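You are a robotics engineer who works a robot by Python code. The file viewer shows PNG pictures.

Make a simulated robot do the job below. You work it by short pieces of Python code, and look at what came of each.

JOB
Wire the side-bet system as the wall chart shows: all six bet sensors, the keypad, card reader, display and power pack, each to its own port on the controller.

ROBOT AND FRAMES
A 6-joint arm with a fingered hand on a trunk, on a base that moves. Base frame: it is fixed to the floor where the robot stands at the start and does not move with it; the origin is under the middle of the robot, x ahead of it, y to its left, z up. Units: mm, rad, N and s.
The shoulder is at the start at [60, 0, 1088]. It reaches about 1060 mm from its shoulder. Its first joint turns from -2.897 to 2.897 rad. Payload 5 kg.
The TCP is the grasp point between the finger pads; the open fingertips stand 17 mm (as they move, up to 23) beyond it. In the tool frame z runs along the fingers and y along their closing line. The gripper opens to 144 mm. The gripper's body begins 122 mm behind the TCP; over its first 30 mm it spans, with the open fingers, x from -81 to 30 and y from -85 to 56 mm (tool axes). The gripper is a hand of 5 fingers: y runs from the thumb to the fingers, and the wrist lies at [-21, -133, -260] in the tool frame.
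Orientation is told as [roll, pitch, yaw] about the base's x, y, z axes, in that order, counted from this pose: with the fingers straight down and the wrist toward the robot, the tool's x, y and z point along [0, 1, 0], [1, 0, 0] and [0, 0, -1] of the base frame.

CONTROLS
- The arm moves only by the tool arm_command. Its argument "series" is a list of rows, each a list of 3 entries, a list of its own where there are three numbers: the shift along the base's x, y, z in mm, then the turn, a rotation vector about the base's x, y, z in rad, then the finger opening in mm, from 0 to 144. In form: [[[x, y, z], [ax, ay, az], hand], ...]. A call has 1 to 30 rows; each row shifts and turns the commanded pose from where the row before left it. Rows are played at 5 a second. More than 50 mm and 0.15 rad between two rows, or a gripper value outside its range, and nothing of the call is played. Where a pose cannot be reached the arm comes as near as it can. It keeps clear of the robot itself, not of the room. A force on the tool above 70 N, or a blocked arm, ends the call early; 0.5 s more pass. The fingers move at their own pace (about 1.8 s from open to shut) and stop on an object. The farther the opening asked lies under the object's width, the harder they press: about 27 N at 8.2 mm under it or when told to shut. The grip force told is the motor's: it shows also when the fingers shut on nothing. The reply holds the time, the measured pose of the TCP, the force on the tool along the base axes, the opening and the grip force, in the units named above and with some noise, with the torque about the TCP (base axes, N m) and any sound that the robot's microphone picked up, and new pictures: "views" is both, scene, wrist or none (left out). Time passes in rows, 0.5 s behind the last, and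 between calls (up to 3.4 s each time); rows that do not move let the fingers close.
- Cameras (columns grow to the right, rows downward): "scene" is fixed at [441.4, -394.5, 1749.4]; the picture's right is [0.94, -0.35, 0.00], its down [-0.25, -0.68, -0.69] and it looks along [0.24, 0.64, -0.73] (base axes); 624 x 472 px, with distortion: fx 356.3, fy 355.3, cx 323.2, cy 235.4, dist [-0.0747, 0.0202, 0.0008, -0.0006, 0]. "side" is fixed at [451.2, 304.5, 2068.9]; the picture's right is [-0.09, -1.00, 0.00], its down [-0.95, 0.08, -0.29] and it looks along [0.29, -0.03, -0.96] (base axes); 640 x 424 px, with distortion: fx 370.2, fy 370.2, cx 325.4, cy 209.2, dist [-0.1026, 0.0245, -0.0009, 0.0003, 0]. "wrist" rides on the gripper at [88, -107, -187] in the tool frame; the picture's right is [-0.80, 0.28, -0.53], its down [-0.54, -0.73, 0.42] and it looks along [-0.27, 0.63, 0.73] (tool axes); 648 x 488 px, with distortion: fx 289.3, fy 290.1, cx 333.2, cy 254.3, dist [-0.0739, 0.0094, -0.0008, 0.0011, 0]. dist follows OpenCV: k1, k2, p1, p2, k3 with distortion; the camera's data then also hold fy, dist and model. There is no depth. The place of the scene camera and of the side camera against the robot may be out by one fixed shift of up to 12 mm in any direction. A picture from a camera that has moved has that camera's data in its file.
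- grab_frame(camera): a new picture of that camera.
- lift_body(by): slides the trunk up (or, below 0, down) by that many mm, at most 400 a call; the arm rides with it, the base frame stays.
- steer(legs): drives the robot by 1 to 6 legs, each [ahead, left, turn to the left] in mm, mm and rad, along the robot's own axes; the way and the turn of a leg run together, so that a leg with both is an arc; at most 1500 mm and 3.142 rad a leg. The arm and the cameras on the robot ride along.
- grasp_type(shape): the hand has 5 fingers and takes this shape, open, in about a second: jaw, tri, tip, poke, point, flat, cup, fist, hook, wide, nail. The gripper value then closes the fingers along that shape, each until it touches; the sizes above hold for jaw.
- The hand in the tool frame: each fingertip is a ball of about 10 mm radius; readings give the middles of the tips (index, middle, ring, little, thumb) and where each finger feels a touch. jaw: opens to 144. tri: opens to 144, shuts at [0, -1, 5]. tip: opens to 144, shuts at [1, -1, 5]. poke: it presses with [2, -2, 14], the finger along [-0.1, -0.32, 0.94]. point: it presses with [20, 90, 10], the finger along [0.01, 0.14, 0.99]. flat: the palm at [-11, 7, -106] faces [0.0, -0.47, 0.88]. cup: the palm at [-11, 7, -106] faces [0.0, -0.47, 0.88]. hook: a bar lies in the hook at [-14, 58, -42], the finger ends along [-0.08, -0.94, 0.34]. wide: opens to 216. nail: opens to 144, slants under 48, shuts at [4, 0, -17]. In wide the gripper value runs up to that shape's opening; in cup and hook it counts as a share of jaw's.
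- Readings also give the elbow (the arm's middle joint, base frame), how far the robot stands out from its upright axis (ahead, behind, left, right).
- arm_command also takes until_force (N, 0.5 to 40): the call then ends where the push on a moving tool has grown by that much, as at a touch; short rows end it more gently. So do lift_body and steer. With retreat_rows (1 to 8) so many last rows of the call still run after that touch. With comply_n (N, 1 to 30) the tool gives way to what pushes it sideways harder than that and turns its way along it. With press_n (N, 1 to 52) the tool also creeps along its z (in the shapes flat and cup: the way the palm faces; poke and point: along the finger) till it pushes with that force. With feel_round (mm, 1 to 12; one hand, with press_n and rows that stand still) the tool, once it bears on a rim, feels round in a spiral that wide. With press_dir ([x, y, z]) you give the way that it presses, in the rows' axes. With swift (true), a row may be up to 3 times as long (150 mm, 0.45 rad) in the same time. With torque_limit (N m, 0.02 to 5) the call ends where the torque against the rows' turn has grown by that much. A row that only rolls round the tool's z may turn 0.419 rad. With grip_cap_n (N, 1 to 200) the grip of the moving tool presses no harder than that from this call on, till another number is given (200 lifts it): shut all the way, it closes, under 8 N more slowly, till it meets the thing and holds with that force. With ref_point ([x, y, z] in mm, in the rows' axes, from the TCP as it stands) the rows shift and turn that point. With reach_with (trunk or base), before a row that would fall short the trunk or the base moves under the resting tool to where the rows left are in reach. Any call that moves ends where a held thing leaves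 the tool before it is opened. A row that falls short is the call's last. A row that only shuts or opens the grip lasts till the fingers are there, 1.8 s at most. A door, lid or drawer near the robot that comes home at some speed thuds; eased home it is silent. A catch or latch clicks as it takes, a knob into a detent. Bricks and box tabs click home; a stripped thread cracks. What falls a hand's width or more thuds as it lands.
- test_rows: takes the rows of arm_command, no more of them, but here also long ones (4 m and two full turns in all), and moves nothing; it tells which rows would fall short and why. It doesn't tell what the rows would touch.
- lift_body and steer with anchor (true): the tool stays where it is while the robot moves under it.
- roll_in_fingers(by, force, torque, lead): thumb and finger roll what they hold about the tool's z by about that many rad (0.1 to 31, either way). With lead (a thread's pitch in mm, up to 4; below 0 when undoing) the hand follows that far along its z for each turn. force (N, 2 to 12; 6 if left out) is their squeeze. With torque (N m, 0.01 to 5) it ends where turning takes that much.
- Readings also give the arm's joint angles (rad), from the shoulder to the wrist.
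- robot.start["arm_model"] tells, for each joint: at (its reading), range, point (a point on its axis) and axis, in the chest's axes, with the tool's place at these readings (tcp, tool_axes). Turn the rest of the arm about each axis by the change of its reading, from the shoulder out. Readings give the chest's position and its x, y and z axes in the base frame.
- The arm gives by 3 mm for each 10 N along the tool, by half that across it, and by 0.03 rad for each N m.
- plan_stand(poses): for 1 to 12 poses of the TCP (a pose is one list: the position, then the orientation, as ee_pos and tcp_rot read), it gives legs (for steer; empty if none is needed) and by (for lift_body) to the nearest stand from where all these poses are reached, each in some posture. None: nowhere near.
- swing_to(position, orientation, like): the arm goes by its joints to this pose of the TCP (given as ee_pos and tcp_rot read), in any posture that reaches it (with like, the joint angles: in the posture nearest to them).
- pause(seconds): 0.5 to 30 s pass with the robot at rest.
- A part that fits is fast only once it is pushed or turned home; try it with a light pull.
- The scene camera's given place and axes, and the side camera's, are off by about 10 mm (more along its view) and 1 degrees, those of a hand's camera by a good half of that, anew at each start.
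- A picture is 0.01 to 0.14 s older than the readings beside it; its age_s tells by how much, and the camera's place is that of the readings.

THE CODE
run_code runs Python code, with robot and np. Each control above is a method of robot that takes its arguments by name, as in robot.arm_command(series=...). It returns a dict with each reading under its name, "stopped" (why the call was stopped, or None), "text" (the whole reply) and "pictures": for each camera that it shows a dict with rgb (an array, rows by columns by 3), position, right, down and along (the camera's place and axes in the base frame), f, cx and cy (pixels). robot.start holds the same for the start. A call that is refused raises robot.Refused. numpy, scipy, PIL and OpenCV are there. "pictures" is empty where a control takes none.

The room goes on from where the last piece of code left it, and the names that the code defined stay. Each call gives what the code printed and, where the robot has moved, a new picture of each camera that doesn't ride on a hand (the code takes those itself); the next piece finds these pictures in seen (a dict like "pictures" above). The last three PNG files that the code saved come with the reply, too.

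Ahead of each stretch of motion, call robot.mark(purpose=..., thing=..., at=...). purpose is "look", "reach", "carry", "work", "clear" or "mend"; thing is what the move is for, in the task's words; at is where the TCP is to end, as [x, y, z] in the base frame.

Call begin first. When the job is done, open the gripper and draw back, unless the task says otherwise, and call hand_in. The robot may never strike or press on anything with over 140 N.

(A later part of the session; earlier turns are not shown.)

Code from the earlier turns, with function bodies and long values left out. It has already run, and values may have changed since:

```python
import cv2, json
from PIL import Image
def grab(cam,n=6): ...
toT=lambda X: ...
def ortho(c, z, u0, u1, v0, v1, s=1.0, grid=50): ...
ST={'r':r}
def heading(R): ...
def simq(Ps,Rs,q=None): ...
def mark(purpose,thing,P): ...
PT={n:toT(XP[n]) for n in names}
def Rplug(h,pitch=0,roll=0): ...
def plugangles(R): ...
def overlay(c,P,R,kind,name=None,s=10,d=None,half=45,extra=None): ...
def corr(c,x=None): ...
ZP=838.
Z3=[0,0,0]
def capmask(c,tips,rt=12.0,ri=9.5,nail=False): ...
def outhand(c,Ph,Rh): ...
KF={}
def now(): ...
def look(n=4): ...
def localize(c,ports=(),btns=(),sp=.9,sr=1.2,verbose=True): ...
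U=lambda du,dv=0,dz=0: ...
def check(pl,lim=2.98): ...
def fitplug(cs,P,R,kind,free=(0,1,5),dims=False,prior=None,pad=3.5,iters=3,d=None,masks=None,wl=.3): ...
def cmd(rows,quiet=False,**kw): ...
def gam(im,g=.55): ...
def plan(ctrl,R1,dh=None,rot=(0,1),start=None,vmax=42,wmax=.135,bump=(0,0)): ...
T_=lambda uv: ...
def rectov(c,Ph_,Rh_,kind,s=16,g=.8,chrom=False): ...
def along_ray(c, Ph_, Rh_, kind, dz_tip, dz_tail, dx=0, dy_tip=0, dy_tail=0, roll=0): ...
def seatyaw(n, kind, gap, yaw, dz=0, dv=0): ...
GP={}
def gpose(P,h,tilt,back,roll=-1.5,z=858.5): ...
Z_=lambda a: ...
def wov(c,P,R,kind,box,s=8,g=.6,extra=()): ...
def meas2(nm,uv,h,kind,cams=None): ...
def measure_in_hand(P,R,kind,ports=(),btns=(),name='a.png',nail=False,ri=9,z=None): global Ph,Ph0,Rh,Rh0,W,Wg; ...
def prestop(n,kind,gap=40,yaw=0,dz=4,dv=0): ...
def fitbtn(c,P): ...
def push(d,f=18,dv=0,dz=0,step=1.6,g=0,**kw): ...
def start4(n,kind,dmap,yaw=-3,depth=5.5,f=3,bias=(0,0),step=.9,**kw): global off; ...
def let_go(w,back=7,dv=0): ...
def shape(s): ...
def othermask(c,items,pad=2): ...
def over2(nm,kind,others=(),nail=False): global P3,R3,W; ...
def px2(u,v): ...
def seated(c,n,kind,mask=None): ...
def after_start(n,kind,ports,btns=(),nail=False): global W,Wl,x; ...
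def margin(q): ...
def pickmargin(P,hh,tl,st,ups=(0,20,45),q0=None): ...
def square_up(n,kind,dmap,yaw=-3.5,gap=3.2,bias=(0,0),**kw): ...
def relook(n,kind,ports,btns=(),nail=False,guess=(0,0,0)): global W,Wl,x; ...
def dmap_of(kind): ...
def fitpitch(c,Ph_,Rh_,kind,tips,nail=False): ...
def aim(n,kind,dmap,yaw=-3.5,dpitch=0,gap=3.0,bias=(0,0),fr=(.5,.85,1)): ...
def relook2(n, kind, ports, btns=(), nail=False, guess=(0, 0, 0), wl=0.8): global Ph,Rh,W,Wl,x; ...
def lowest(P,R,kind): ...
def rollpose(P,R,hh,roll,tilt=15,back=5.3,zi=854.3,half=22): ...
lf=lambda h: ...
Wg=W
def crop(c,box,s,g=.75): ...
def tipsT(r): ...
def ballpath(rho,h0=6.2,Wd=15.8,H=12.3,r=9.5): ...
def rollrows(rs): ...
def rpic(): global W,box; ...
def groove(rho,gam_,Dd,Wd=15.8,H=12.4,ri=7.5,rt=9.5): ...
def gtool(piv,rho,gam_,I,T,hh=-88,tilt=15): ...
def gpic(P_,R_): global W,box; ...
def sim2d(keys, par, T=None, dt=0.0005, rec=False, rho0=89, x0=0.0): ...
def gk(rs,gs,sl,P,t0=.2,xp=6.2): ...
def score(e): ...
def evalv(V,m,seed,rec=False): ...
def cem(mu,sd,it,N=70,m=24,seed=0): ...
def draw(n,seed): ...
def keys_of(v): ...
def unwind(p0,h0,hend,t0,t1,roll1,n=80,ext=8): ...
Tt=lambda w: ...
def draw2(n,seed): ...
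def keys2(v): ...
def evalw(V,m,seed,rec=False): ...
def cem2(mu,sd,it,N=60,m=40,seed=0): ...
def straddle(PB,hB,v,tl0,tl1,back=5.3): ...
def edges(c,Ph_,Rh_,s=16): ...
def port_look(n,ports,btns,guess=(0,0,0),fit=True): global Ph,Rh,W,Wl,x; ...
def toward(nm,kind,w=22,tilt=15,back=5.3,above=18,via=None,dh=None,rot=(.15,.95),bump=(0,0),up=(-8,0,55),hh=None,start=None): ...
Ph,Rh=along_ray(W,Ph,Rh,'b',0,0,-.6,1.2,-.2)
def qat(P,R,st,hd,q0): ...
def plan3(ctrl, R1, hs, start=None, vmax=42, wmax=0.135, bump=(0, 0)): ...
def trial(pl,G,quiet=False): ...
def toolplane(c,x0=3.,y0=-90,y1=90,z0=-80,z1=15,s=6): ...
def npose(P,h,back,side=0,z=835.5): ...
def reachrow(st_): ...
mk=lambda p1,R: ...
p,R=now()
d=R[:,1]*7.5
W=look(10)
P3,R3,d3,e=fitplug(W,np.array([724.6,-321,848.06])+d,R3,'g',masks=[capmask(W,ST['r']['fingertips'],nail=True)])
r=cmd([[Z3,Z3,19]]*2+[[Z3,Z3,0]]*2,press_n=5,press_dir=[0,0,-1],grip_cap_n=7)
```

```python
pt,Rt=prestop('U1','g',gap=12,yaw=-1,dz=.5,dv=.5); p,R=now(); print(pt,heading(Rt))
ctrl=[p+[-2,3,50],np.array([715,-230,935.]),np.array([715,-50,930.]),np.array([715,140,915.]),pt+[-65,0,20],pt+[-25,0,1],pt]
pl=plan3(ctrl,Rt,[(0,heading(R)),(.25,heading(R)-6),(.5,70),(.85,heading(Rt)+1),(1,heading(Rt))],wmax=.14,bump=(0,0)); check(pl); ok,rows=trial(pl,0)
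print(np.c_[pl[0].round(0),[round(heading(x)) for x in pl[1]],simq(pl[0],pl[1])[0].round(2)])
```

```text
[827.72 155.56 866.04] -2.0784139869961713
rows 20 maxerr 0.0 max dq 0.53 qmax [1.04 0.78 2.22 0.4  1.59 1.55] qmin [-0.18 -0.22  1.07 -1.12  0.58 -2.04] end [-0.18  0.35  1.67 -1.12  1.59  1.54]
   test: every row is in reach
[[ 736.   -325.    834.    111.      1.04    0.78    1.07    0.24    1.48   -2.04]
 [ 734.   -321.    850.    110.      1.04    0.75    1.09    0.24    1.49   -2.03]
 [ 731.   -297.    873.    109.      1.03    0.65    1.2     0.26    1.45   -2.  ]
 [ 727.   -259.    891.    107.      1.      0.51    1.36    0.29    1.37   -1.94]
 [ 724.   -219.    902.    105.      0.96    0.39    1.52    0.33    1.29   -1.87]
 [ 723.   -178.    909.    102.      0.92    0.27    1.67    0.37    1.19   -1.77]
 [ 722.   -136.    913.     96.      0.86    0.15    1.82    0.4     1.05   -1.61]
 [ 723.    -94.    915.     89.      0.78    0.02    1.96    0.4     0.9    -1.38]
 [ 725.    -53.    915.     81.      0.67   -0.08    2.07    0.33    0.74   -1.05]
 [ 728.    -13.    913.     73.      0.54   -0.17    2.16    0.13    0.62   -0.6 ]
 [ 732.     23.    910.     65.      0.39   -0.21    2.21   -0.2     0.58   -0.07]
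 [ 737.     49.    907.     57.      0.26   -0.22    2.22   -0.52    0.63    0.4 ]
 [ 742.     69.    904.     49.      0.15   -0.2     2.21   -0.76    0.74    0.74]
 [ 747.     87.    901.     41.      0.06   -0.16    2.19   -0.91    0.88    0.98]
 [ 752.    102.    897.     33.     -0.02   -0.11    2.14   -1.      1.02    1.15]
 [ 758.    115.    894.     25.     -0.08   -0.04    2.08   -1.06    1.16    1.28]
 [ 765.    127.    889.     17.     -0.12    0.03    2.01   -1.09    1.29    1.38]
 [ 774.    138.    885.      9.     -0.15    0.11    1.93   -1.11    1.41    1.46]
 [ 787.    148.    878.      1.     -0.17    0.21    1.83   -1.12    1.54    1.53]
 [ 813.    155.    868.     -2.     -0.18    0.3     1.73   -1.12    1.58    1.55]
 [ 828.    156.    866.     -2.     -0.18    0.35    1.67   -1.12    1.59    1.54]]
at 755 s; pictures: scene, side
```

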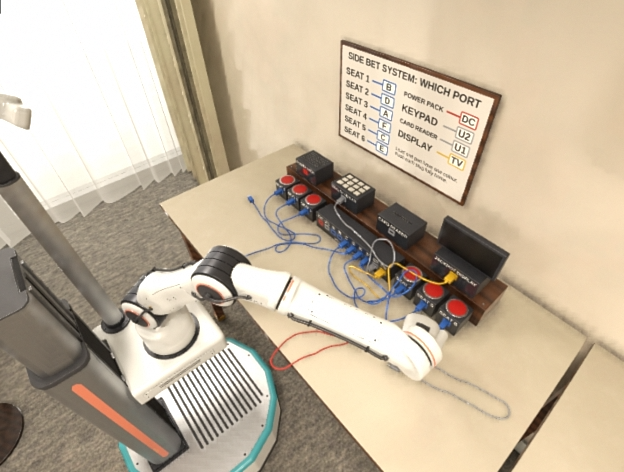

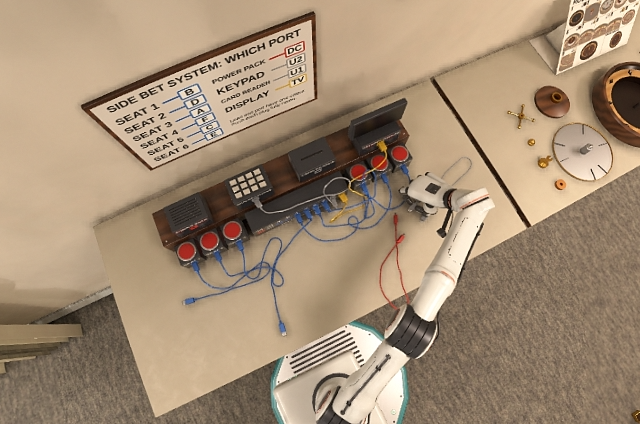

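```python
pl=plan3(ctrl,Rt,[(0,heading(R)),(.25,heading(R)-6),(.5,70),(.85,heading(Rt)+1),(1,heading(Rt))],wmax=.14,bump=(8,0)); check(pl); ok,rows=trial(pl,0)
if ok:
    mark('carry','grey lead plug to port U1',pt); r=cmd(rows,grip_cap_n=10); print(r['fingertips'][0],r['fingertips'][4])
    W=look(14); Image.fromarray(np.hstack([rectov(W,Ph,Rh,'g'),rectov(W,Ph,Rh,'g',chrom=True)])).save('a.png')
    Image.fromarray(cv2.resize(gam(W['rgb'],.7),None,fx=1.8,fy=1.8,interpolation=cv2.INTER_CUBIC)).save('c.png')
    S=corr(grab('scene',6)); D=corr(grab('side',6))
    Image.fromarray(np.vstack([gam(ortho(c,ZP+5,470,900,-640,400,1.2),.8) for c in (S,D)])).save('b.png')
```

```text
rows 21 maxerr 0.0 max dq 0.38 qmax [1.04 0.78 2.1  0.32 1.59 1.54] qmin [-0.18 -0.13  1.07 -1.12  0.78 -2.04] end [-0.18  0.35  1.67 -1.12  1.59  1.54]
   test: every row is in reach
t 760.5 stop None | tcp [828.13 155.38 866.01] h -2.03 z-axis [-0.04  0.06] | [0.3, 0.2, -0.1] [0.02, 0.03, 0.01] 10.5 10.0 q [-0.17  0.35  1.67 -1.12  1.59  1.53]
    ['touch: [[1.7, 7.9, -13.5], -, -, -, [2.5, -8.5, -13.8]]', "joints allow a turn about the tool's z of: [2.443, -1.222]"]
[4.5, 14.5, -15.7] [3.1, -16.6, -18.2]
at 761 s; pictures: scene, side, a.png, c.png, b.png
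```

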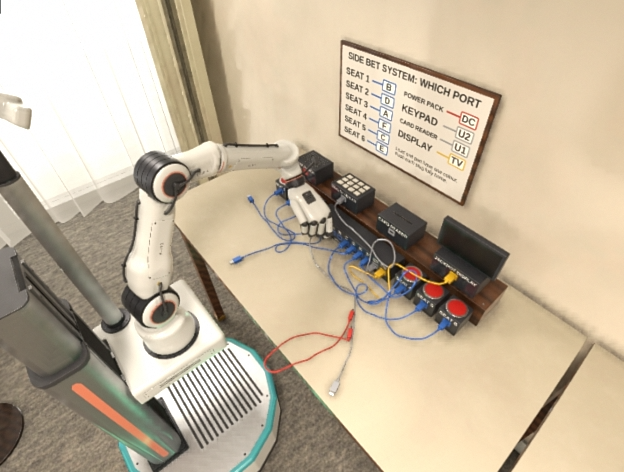

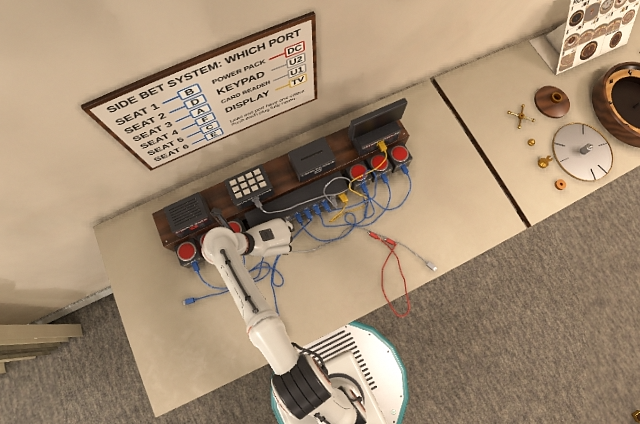

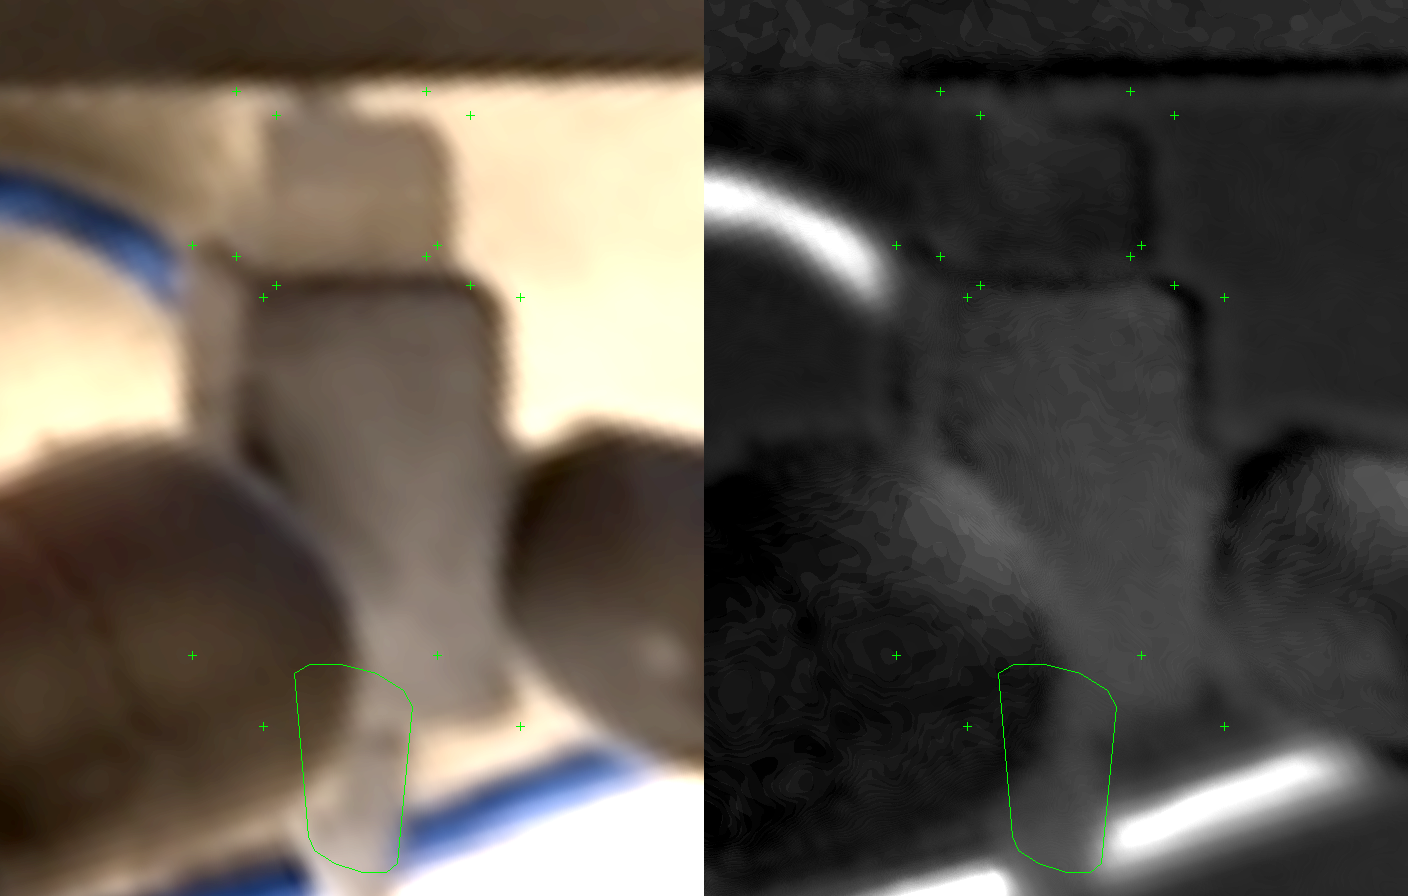

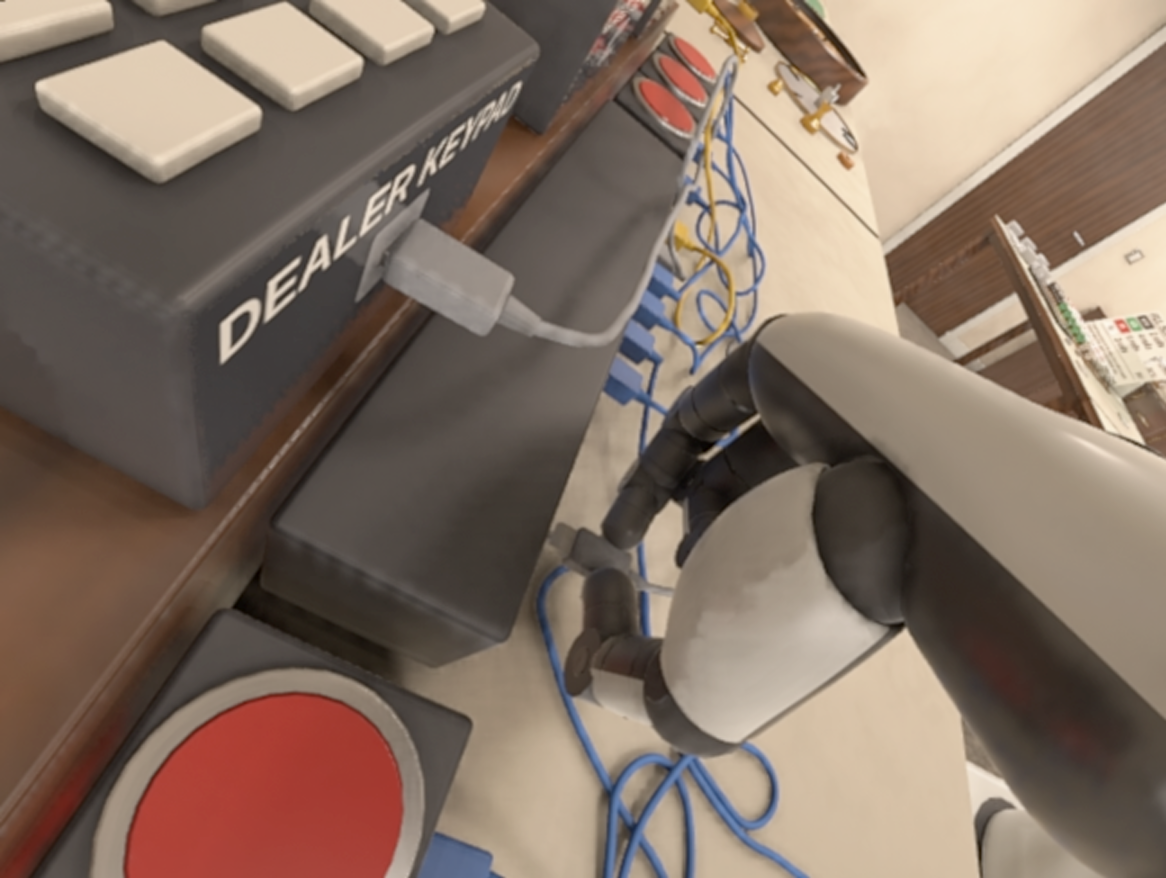

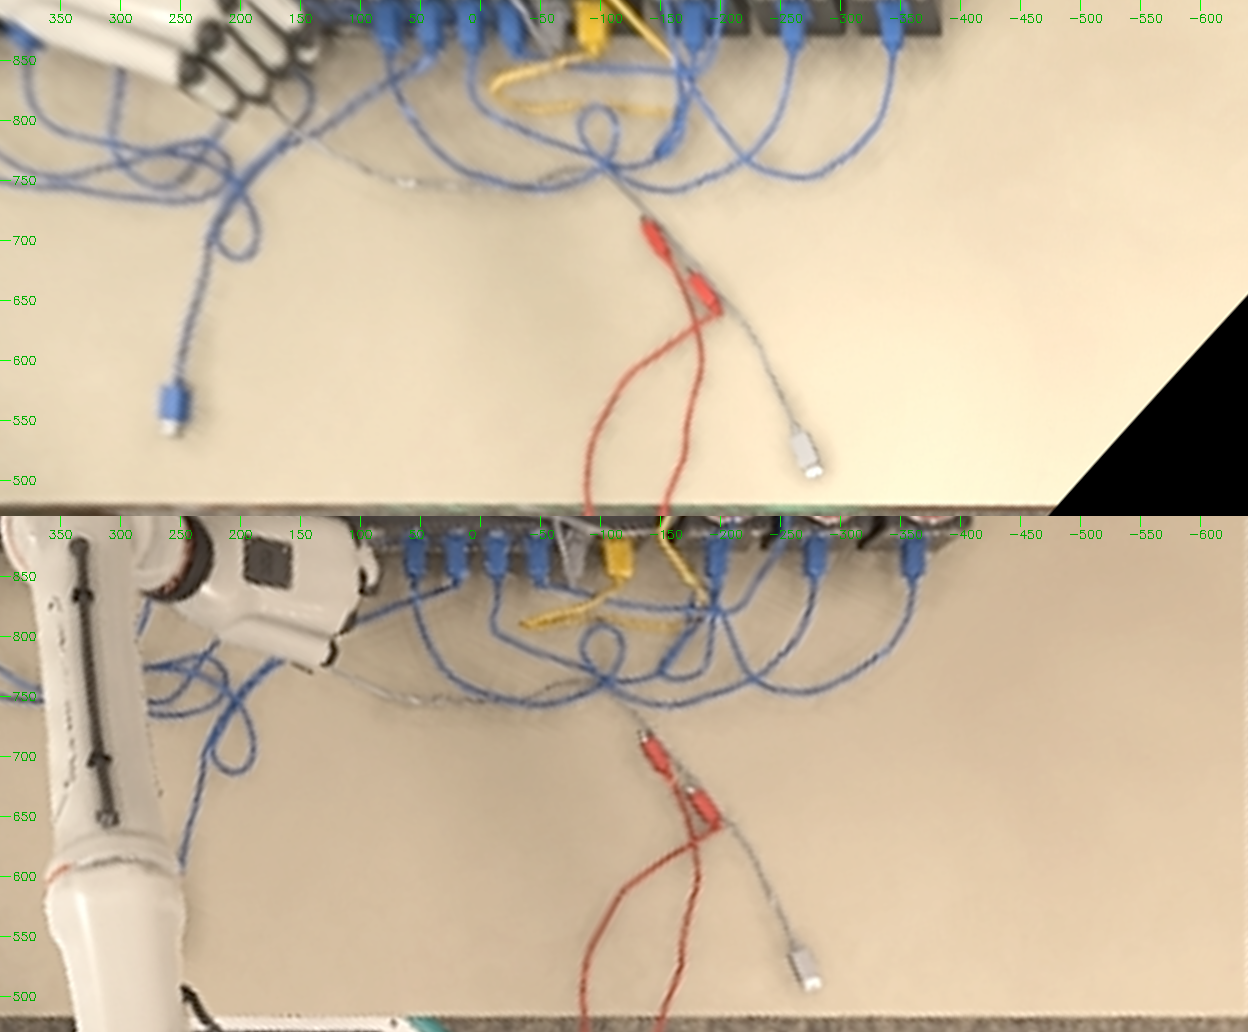

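```python
Ph0,Rh0=Ph.copy(),Rh.copy()
Ph,Rh=along_ray(W,Ph0,Rh0,'g',-1.2,-1.2,.35,.85,.3); print(Ph0,Ph)
W=look(20)
Image.fromarray(np.hstack([rectov(W,Ph,Rh,'g'),rectov(Wg,Ph0,Rh0,'g')])).save('a.png')
for ports,btns in ((['KP'],['bt3']),([],['bt3']),([],['bt3','bt4'])):
    try:
        Wl,x=localize(W,ports,btns,sp=1.2); P_,R_=outhand(Wl,Ph,Rh); print('   tip-port',(P_+R_@[23.6,0,0]-PT['U1']).round(2),plugangles(R_).round(1))
    except Exception as e: print(e)
P_,R_=outhand(W,Ph,Rh); print('raw tip-port',(P_+R_@[23.6,0,0]-PT['U1']).round(2))
for n_,k_,dp in (('C','b',-12.5),('KP','g',-10.5)):
    P_,R_,d_,e_=fitplug(W,seatyaw(n_,k_,dp,0),Rplug(0),k_,iters=2); print(n_,(P_-seatyaw(n_,k_,dp,0)).round(2),plugangles(R_).round(1),e_)
print(fitbtn(W,PT['bt3']),PT['bt3'])
Image.fromarray(wov(W,seatyaw('KP','g',-10.5,0),Rplug(0),'g',(185,95,315,205),8)).save('b.png')
```

```text
[  8.37  -0.7  -12.89] [  8.19  -0.53 -11.69]
loc [-0.35 -0.11 -0.05 -0.    0.04  0.15] {'KP': [-0.3, -0.0], 'bt3': [0.0, 0.0]}
   tip-port [-11.71   0.25  -0.82] [-0.1 -0.  -0. ]
loc [-0.35 -0.11  0.03  0.01 -0.02  0.03] {'bt3': [0.0, 0.0]}
   tip-port [-11.71   0.25  -0.75] [-0.1 -0.  -0. ]
loc [-0.35 -0.11  0.13 -0.03 -0.03 -0.02] {'bt3': [0.0, 0.0], 'bt4': [0.6, -0.1]}
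   tip-port [-11.71   0.25  -0.64] [-0.1 -0.  -0. ]
raw tip-port [-11.36   0.36  -0.77]
C [-8.46  0.94  0.  ] [-1.1 -0.   0. ] 1.9437374608364
KP [-2.08 -1.94  0.  ] [ 5.5 -0.   0. ] 4.092946033415724
(array([906.97, 269.25, 916.11]), array([154.1 , 457.48]), np.float64(25.227225843097507), np.float64(0.0782731667010841)) [906.61 269.15 916.11]
at 761 s; pictures: a.png, b.png
```

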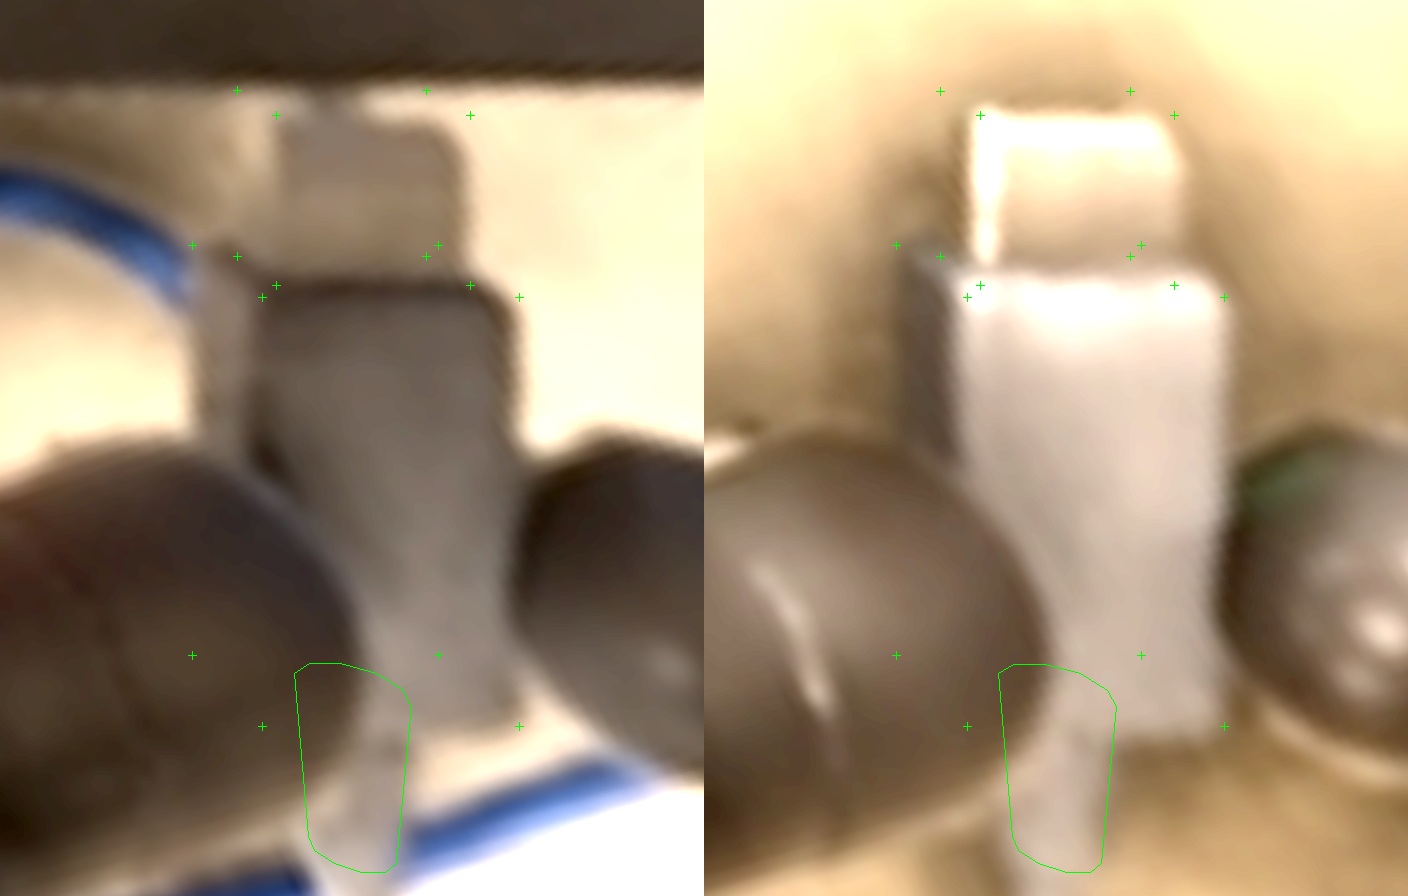

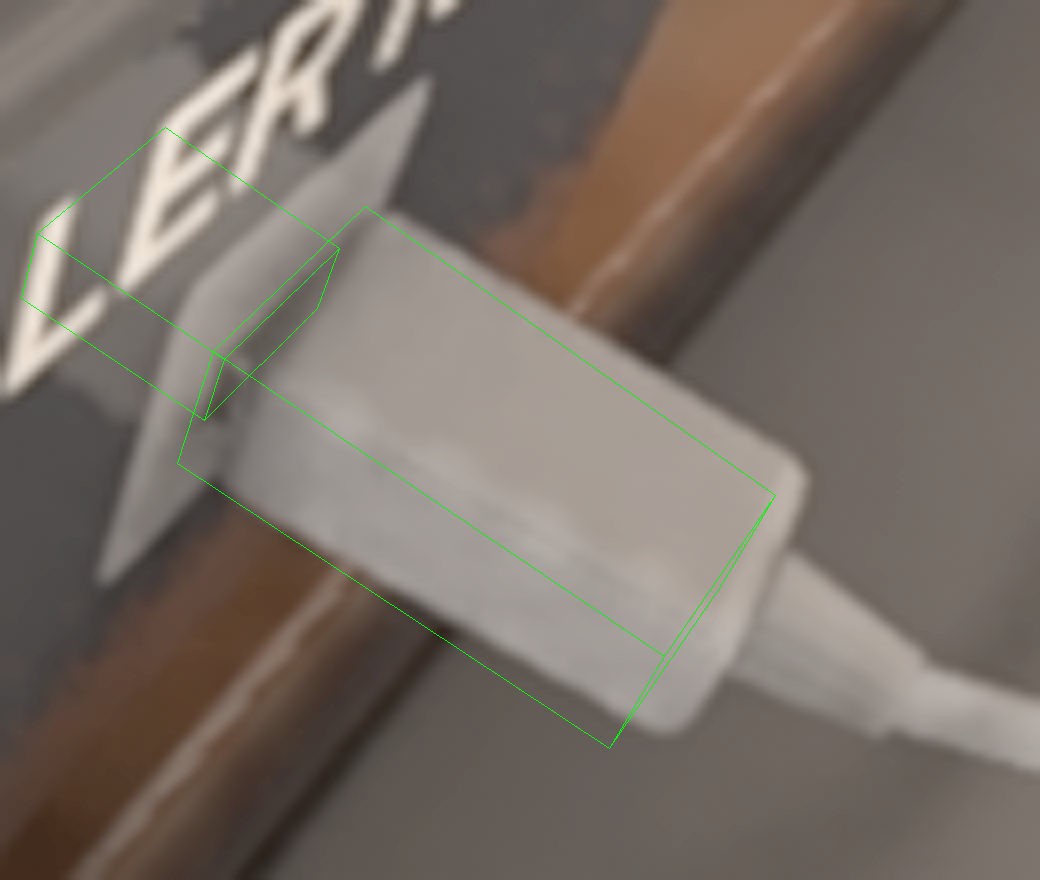

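```python
Wl,x=localize(W,['KP'],['bt3'],sp=1.2); dm=dmap_of('g')
mark('work','grey lead plug into port U1',now()[0]+[17,0,0])
r=start4('U1','g',dm,yaw=-.8,depth=6,f=3.5,bias=(0,0),grip_cap_n=10)
after_start('U1','g',['KP'],['bt3'],nail=True); print(r['touch'])
Image.fromarray(np.hstack([rectov(W,Ph,Rh,'g'),rectov(Wg,Ph0,Rh0,'g')])).save('a.png')
```

```text
loc [-0.35 -0.11 -0.05 -0.    0.04  0.15] {'KP': [-0.3, -0.0], 'bt3': [0.0, 0.0]}
   tip-port [-11.7   0.3  -0.8] yaw -0.1 first step [ 8.71 -0.23  0.82]
t 764.5 stop stopped in row 12: the force on the tool changed by as much as was asked; the commanded pose now lies on the row's line, as far along as the tool got | tcp [845.03 155.16 867.03] h -2.71 z-axis [-0.06  0.  ] | [-3.1, -0.2, 0.0] [0.0, 0.0, 0.0] 10.4 9.6 q [-0.17  0.39  1.61 -1.13  1.62  1.51]
    ['touch: [[2.0, 8.0, -11.9], -, -, -, [2.5, -8.6, -13.6]]', "joints allow a turn about the tool's z of: [2.443, -1.222]", "stopped in row 12: the force on the tool changed by as much as was asked; the commanded pose now lies on the row's line, as far along as the tool got"]
   rows 12 force [-3.   0.9  0. ] tip-port [ 4.3 -0.3  0.3] [3.8, 14.9, -14.9] [2.5, -17.0, -18.6]
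loc [-0.25 -8.18 54.01  0.11 -0.2  -0.32] {'KP': [3.7, -0.7], 'bt3': [-23.4, 0.6]}
[[2.0, 8.0, -11.9], None, None, None, [2.5, -8.6, -13.6]]
at 764 s; pictures: scene, side, c.png, a.png
```

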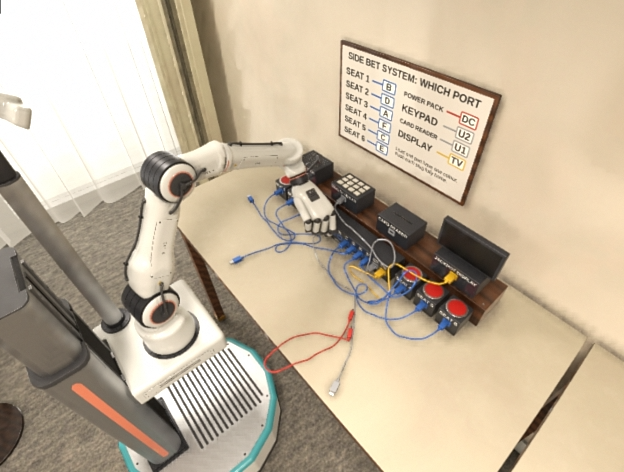

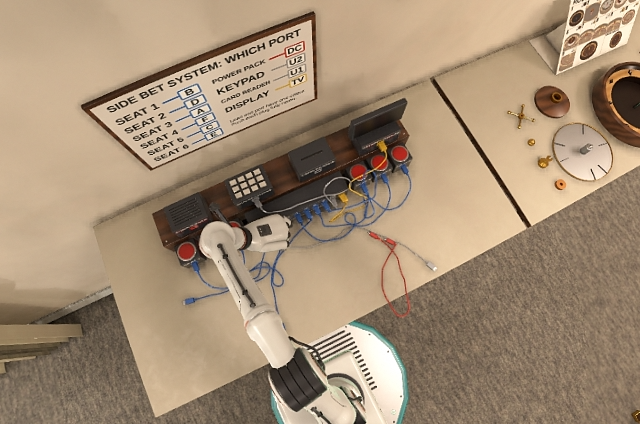

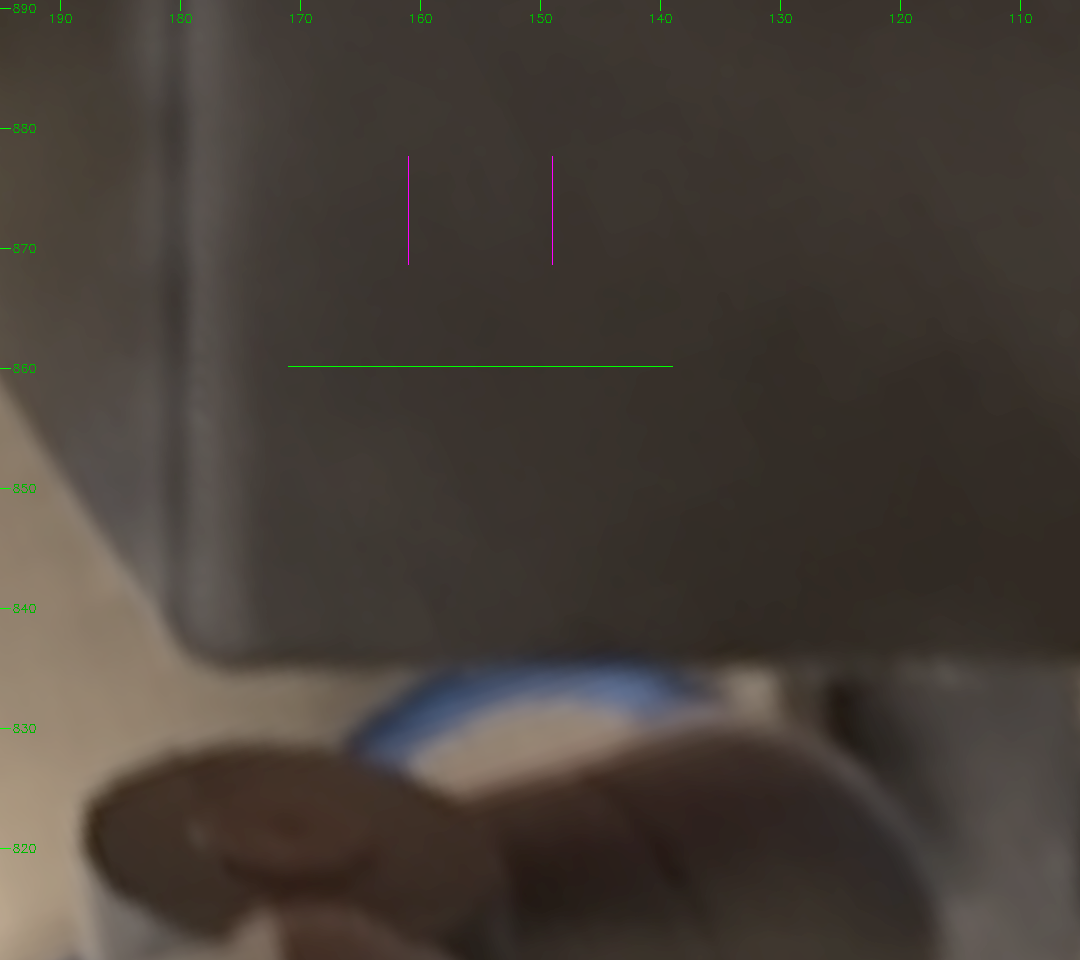

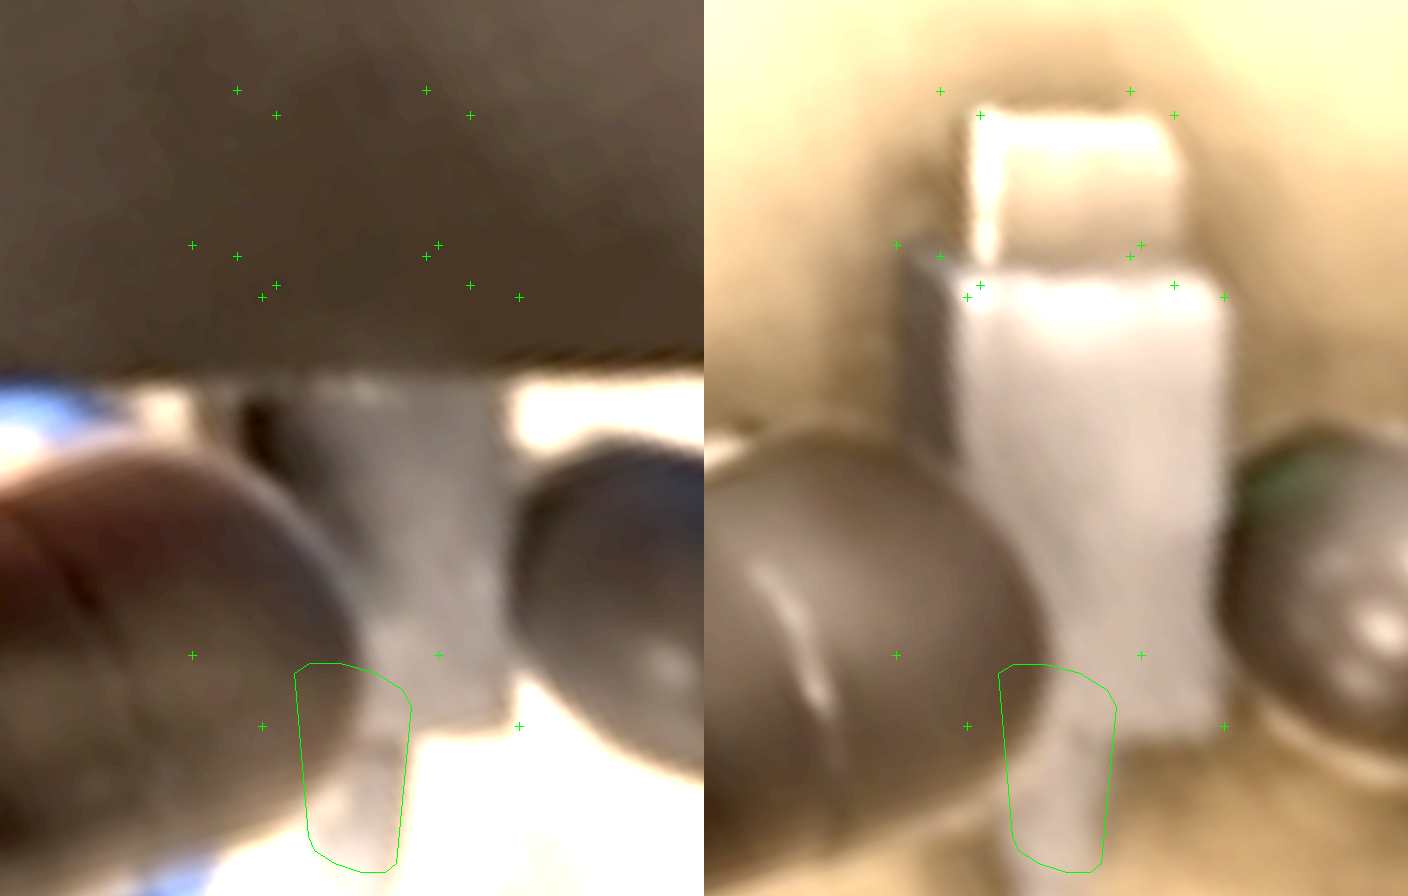

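```python
mark('work','grey lead plug into port U1',now()[0]+[9,0,0])
r=push(10,f=16,dv=-.3,dz=-.3,step=1.45,grip_cap_n=19); print(r['touch'])
W=look(10); Image.fromarray(np.hstack([rectov(W,Ph,Rh,'g'),rectov(Wg,Ph0,Rh0,'g')])).save('a.png')
```

```text
t 766.2 stop None | tcp [854.11 155.23 866.41] h -2.72 z-axis [-0.06 -0.  ] | [-9.5, -5.9, 1.6] [0.03, -0.11, -0.03] 9.7 19.0 q [-0.17  0.41  1.57 -1.13  1.63  1.5 ]
    ['touch: [[0.6, 8.2, -9.8], -, -, -, [-0.2, -9.5, -12.7]]', "joints allow a turn about the tool's z of: [1.396, -1.222]", 'heard: snap']
   force [-11.   -2.1   1.6] [3.8, 14.9, -14.9] [2.5, -17.0, -18.6] SNAP
[[0.6, 8.2, -9.8], None, None, None, [-0.2, -9.5, -12.7]]
at 766 s; pictures: scene, side, a.png
```

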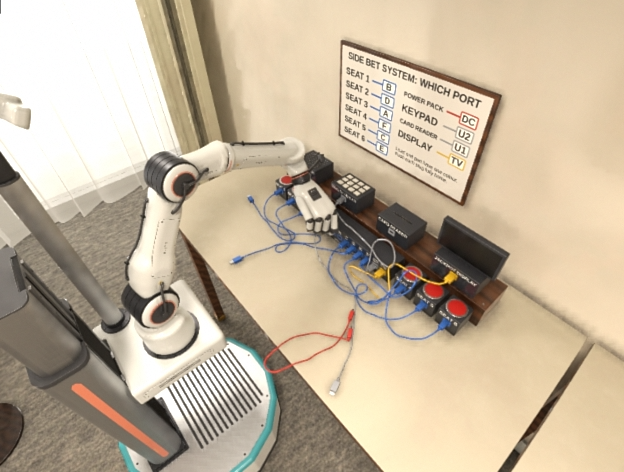

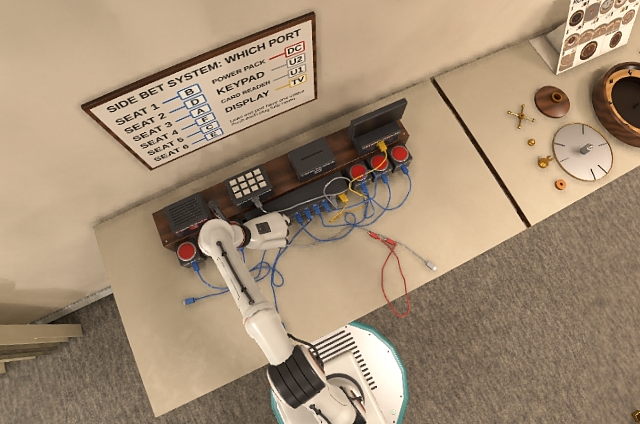

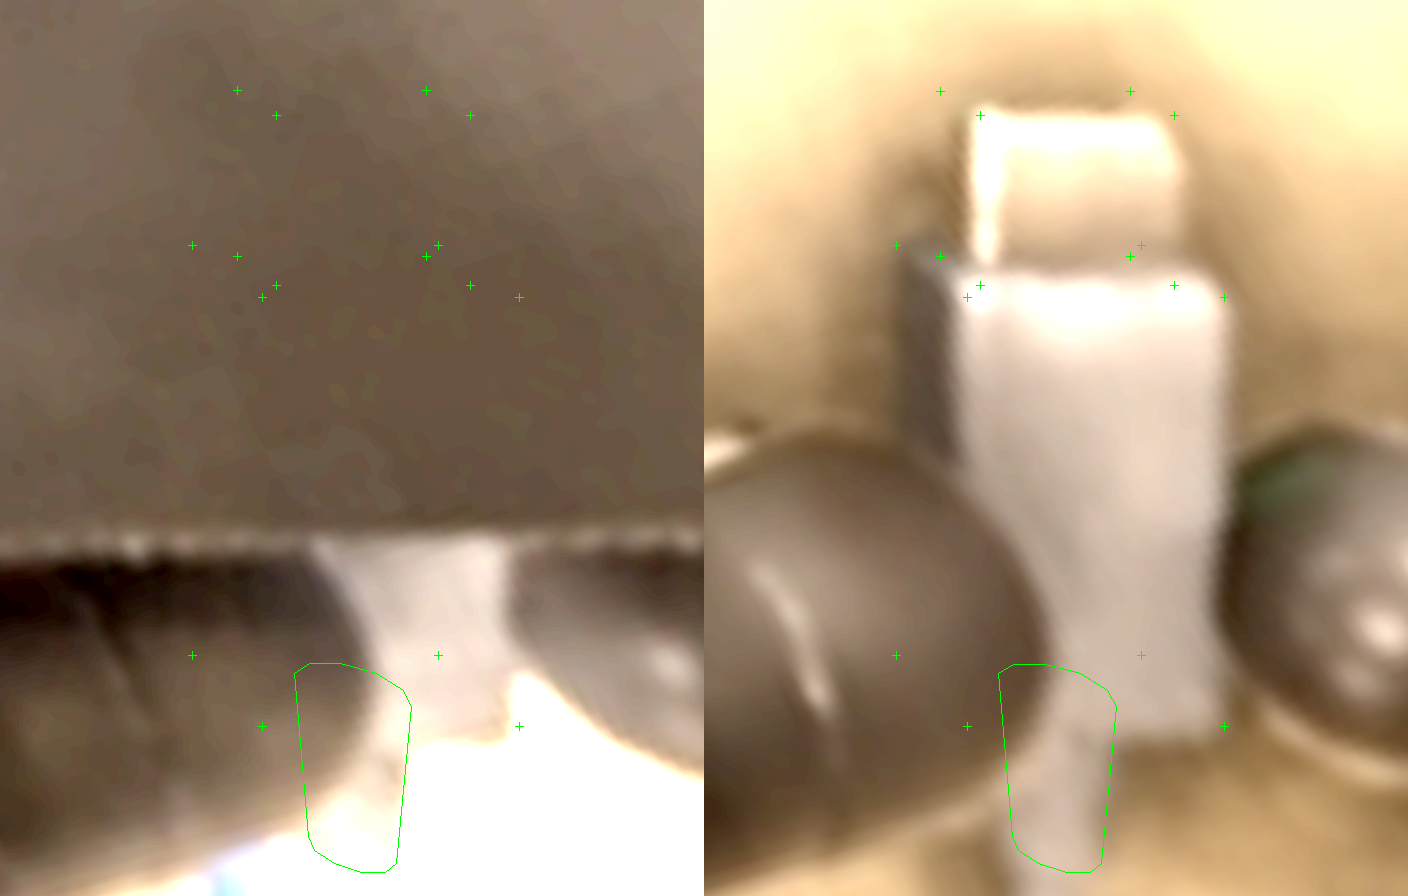

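```python
S=corr(grab('scene',8)); D=corr(grab('side',8)); Image.fromarray(meas2('b2b',[769,492],82,'b')).save('b.png')
P,Rp=GP['b2b']; hP=plugangles(Rp)[0]; pg,Rg=gpose(P,hP,15,5.3,-1,858.8); pa=pg+[0,0,78]
mk=lambda p1,R: plan([p1+[-25,0,60],pa+[15,-120,15],pa],Rg,rot=(.2,1),start=(p1,R),wmax=.145,bump=(6,0))
p,R=now(); pl=mk(p+[-4,0,0],R); check(pl)
ok,rows=trial((np.vstack([p,pl[0],pg]),np.concatenate([[R],pl[1],[Rg]])),24)
print(np.c_[pl[0].round(0),[round(heading(x)) for x in pl[1]],simq(pl[0],pl[1])[0].round(2)])
if ok:
    let_go(24,back=4); pl=mk(*now()); ok,rows=trial(pl,24)
    if ok:
        mark('reach','Seat 1 lead plug for port B',pg); r=cmd(rows)
        r=shape('tip')
        W=look(10); P3,R3,d3,e=fitplug(W,np.r_[P[:2],ZP+6],Rp,'b'); print(P3,plugangles(R3),e); overlay(W,P3,R3,'b','a.png',s=10)
        Image.fromarray(cv2.resize(gam(W['rgb'],.8),None,fx=1.8,fy=1.8,interpolation=cv2.INTER_CUBIC)).save('c.png')
```

```text
b2b [768.6 490.4 850.3] [79.7 -0.   0. ] 0.91
rows 14 maxerr 0.0 max dq 0.11 qmax [-0.17  0.41  2.05 -0.68  1.72  1.5 ] qmin [-0.58 -0.1   1.57 -1.15  0.67  0.99] end [-0.58 -0.07  2.04 -0.7   0.67  1.04]
   test: every row is in reach
[[850.   155.   866.    -3.    -0.17   0.41   1.57  -1.13   1.63   1.5 ]
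 [844.   159.   881.    -3.    -0.18   0.38   1.59  -1.14   1.66   1.48]
 [832.   182.   901.    -3.    -0.22   0.34   1.59  -1.15   1.72   1.46]
 [821.   215.   915.     4.    -0.28   0.26   1.65  -1.13   1.67   1.45]
 [814.   240.   922.    11.    -0.31   0.19   1.72  -1.08   1.56   1.42]
 [808.   263.   928.    19.    -0.34   0.13   1.78  -1.03   1.46   1.38]
 [803.   284.   931.    27.    -0.36   0.08   1.83  -0.98   1.35   1.33]
 [799.   306.   935.    35.    -0.38   0.03   1.88  -0.94   1.25   1.28]
 [794.   328.   937.    43.    -0.4   -0.01   1.92  -0.89   1.15   1.22]
 [790.   351.   939.    51.    -0.42  -0.05   1.96  -0.84   1.04   1.16]
 [785.   376.   940.    59.    -0.45  -0.07   2.    -0.79   0.93   1.1 ]
 [781.   404.   941.    67.    -0.47  -0.09   2.03  -0.74   0.82   1.04]
 [775.   439.   940.    75.    -0.51  -0.1    2.05  -0.68   0.71   0.99]
 [771.   469.   938.    79.    -0.56  -0.08   2.05  -0.68   0.67   1.01]
 [769.   483.   937.    80.    -0.58  -0.07   2.04  -0.7    0.67   1.04]]
t 767.3 stop None | tcp [850.31 155.18 866.02] h -2.72 z-axis [-0.07 -0.02] | [0.3, 0.4, -0.8] [0.01, -0.05, 0.0] 18.2 0.1 q [-0.17  0.41  1.58 -1.13  1.62  1.5 ]
    ["joints allow a turn about the tool's z of: [1.396, -1.222]"]
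t 768.0 stop None | tcp [850.33 155.12 865.82] h -2.73 z-axis [-0.08 -0.04] | [-0.8, -0.3, 0.0] [0.0, 0.01, 0.0] 25.0 0.0 q [-0.17  0.41  1.58 -1.13  1.62  1.5 ]
    ['mean force: [0.13, 0.03, 0.08]', "joints allow a turn about the tool's z of: [1.396, -1.222]"]
   test: every row is in reach
t 771.4 stop None | tcp [768.47 483.59 936.57] h 79.67 z-axis [ 3.61 14.36] | [0.4, -0.1, 0.5] [-0.03, 0.0, 0.01] 25.0 0.1 q [-0.59 -0.06  2.03 -0.7   0.68  1.04]
    ["joints allow a turn about the tool's z of: [3.316, -0.175]"]
t 772.3 stop None | tcp [768.32 483.92 936.47] h 79.66 z-axis [ 3.59 14.34] | [0.1, 0.4, 0.6] [0.02, 0.03, 0.03] 130.3 0.0 q [-0.58 -0.06  2.04 -0.7   0.68  1.04]
[768.63 493.93 849.96] [80.35 -0.    0.  ] 0.6968682635291403
at 773 s; pictures: scene, side, b.png, a.png, c.png
```

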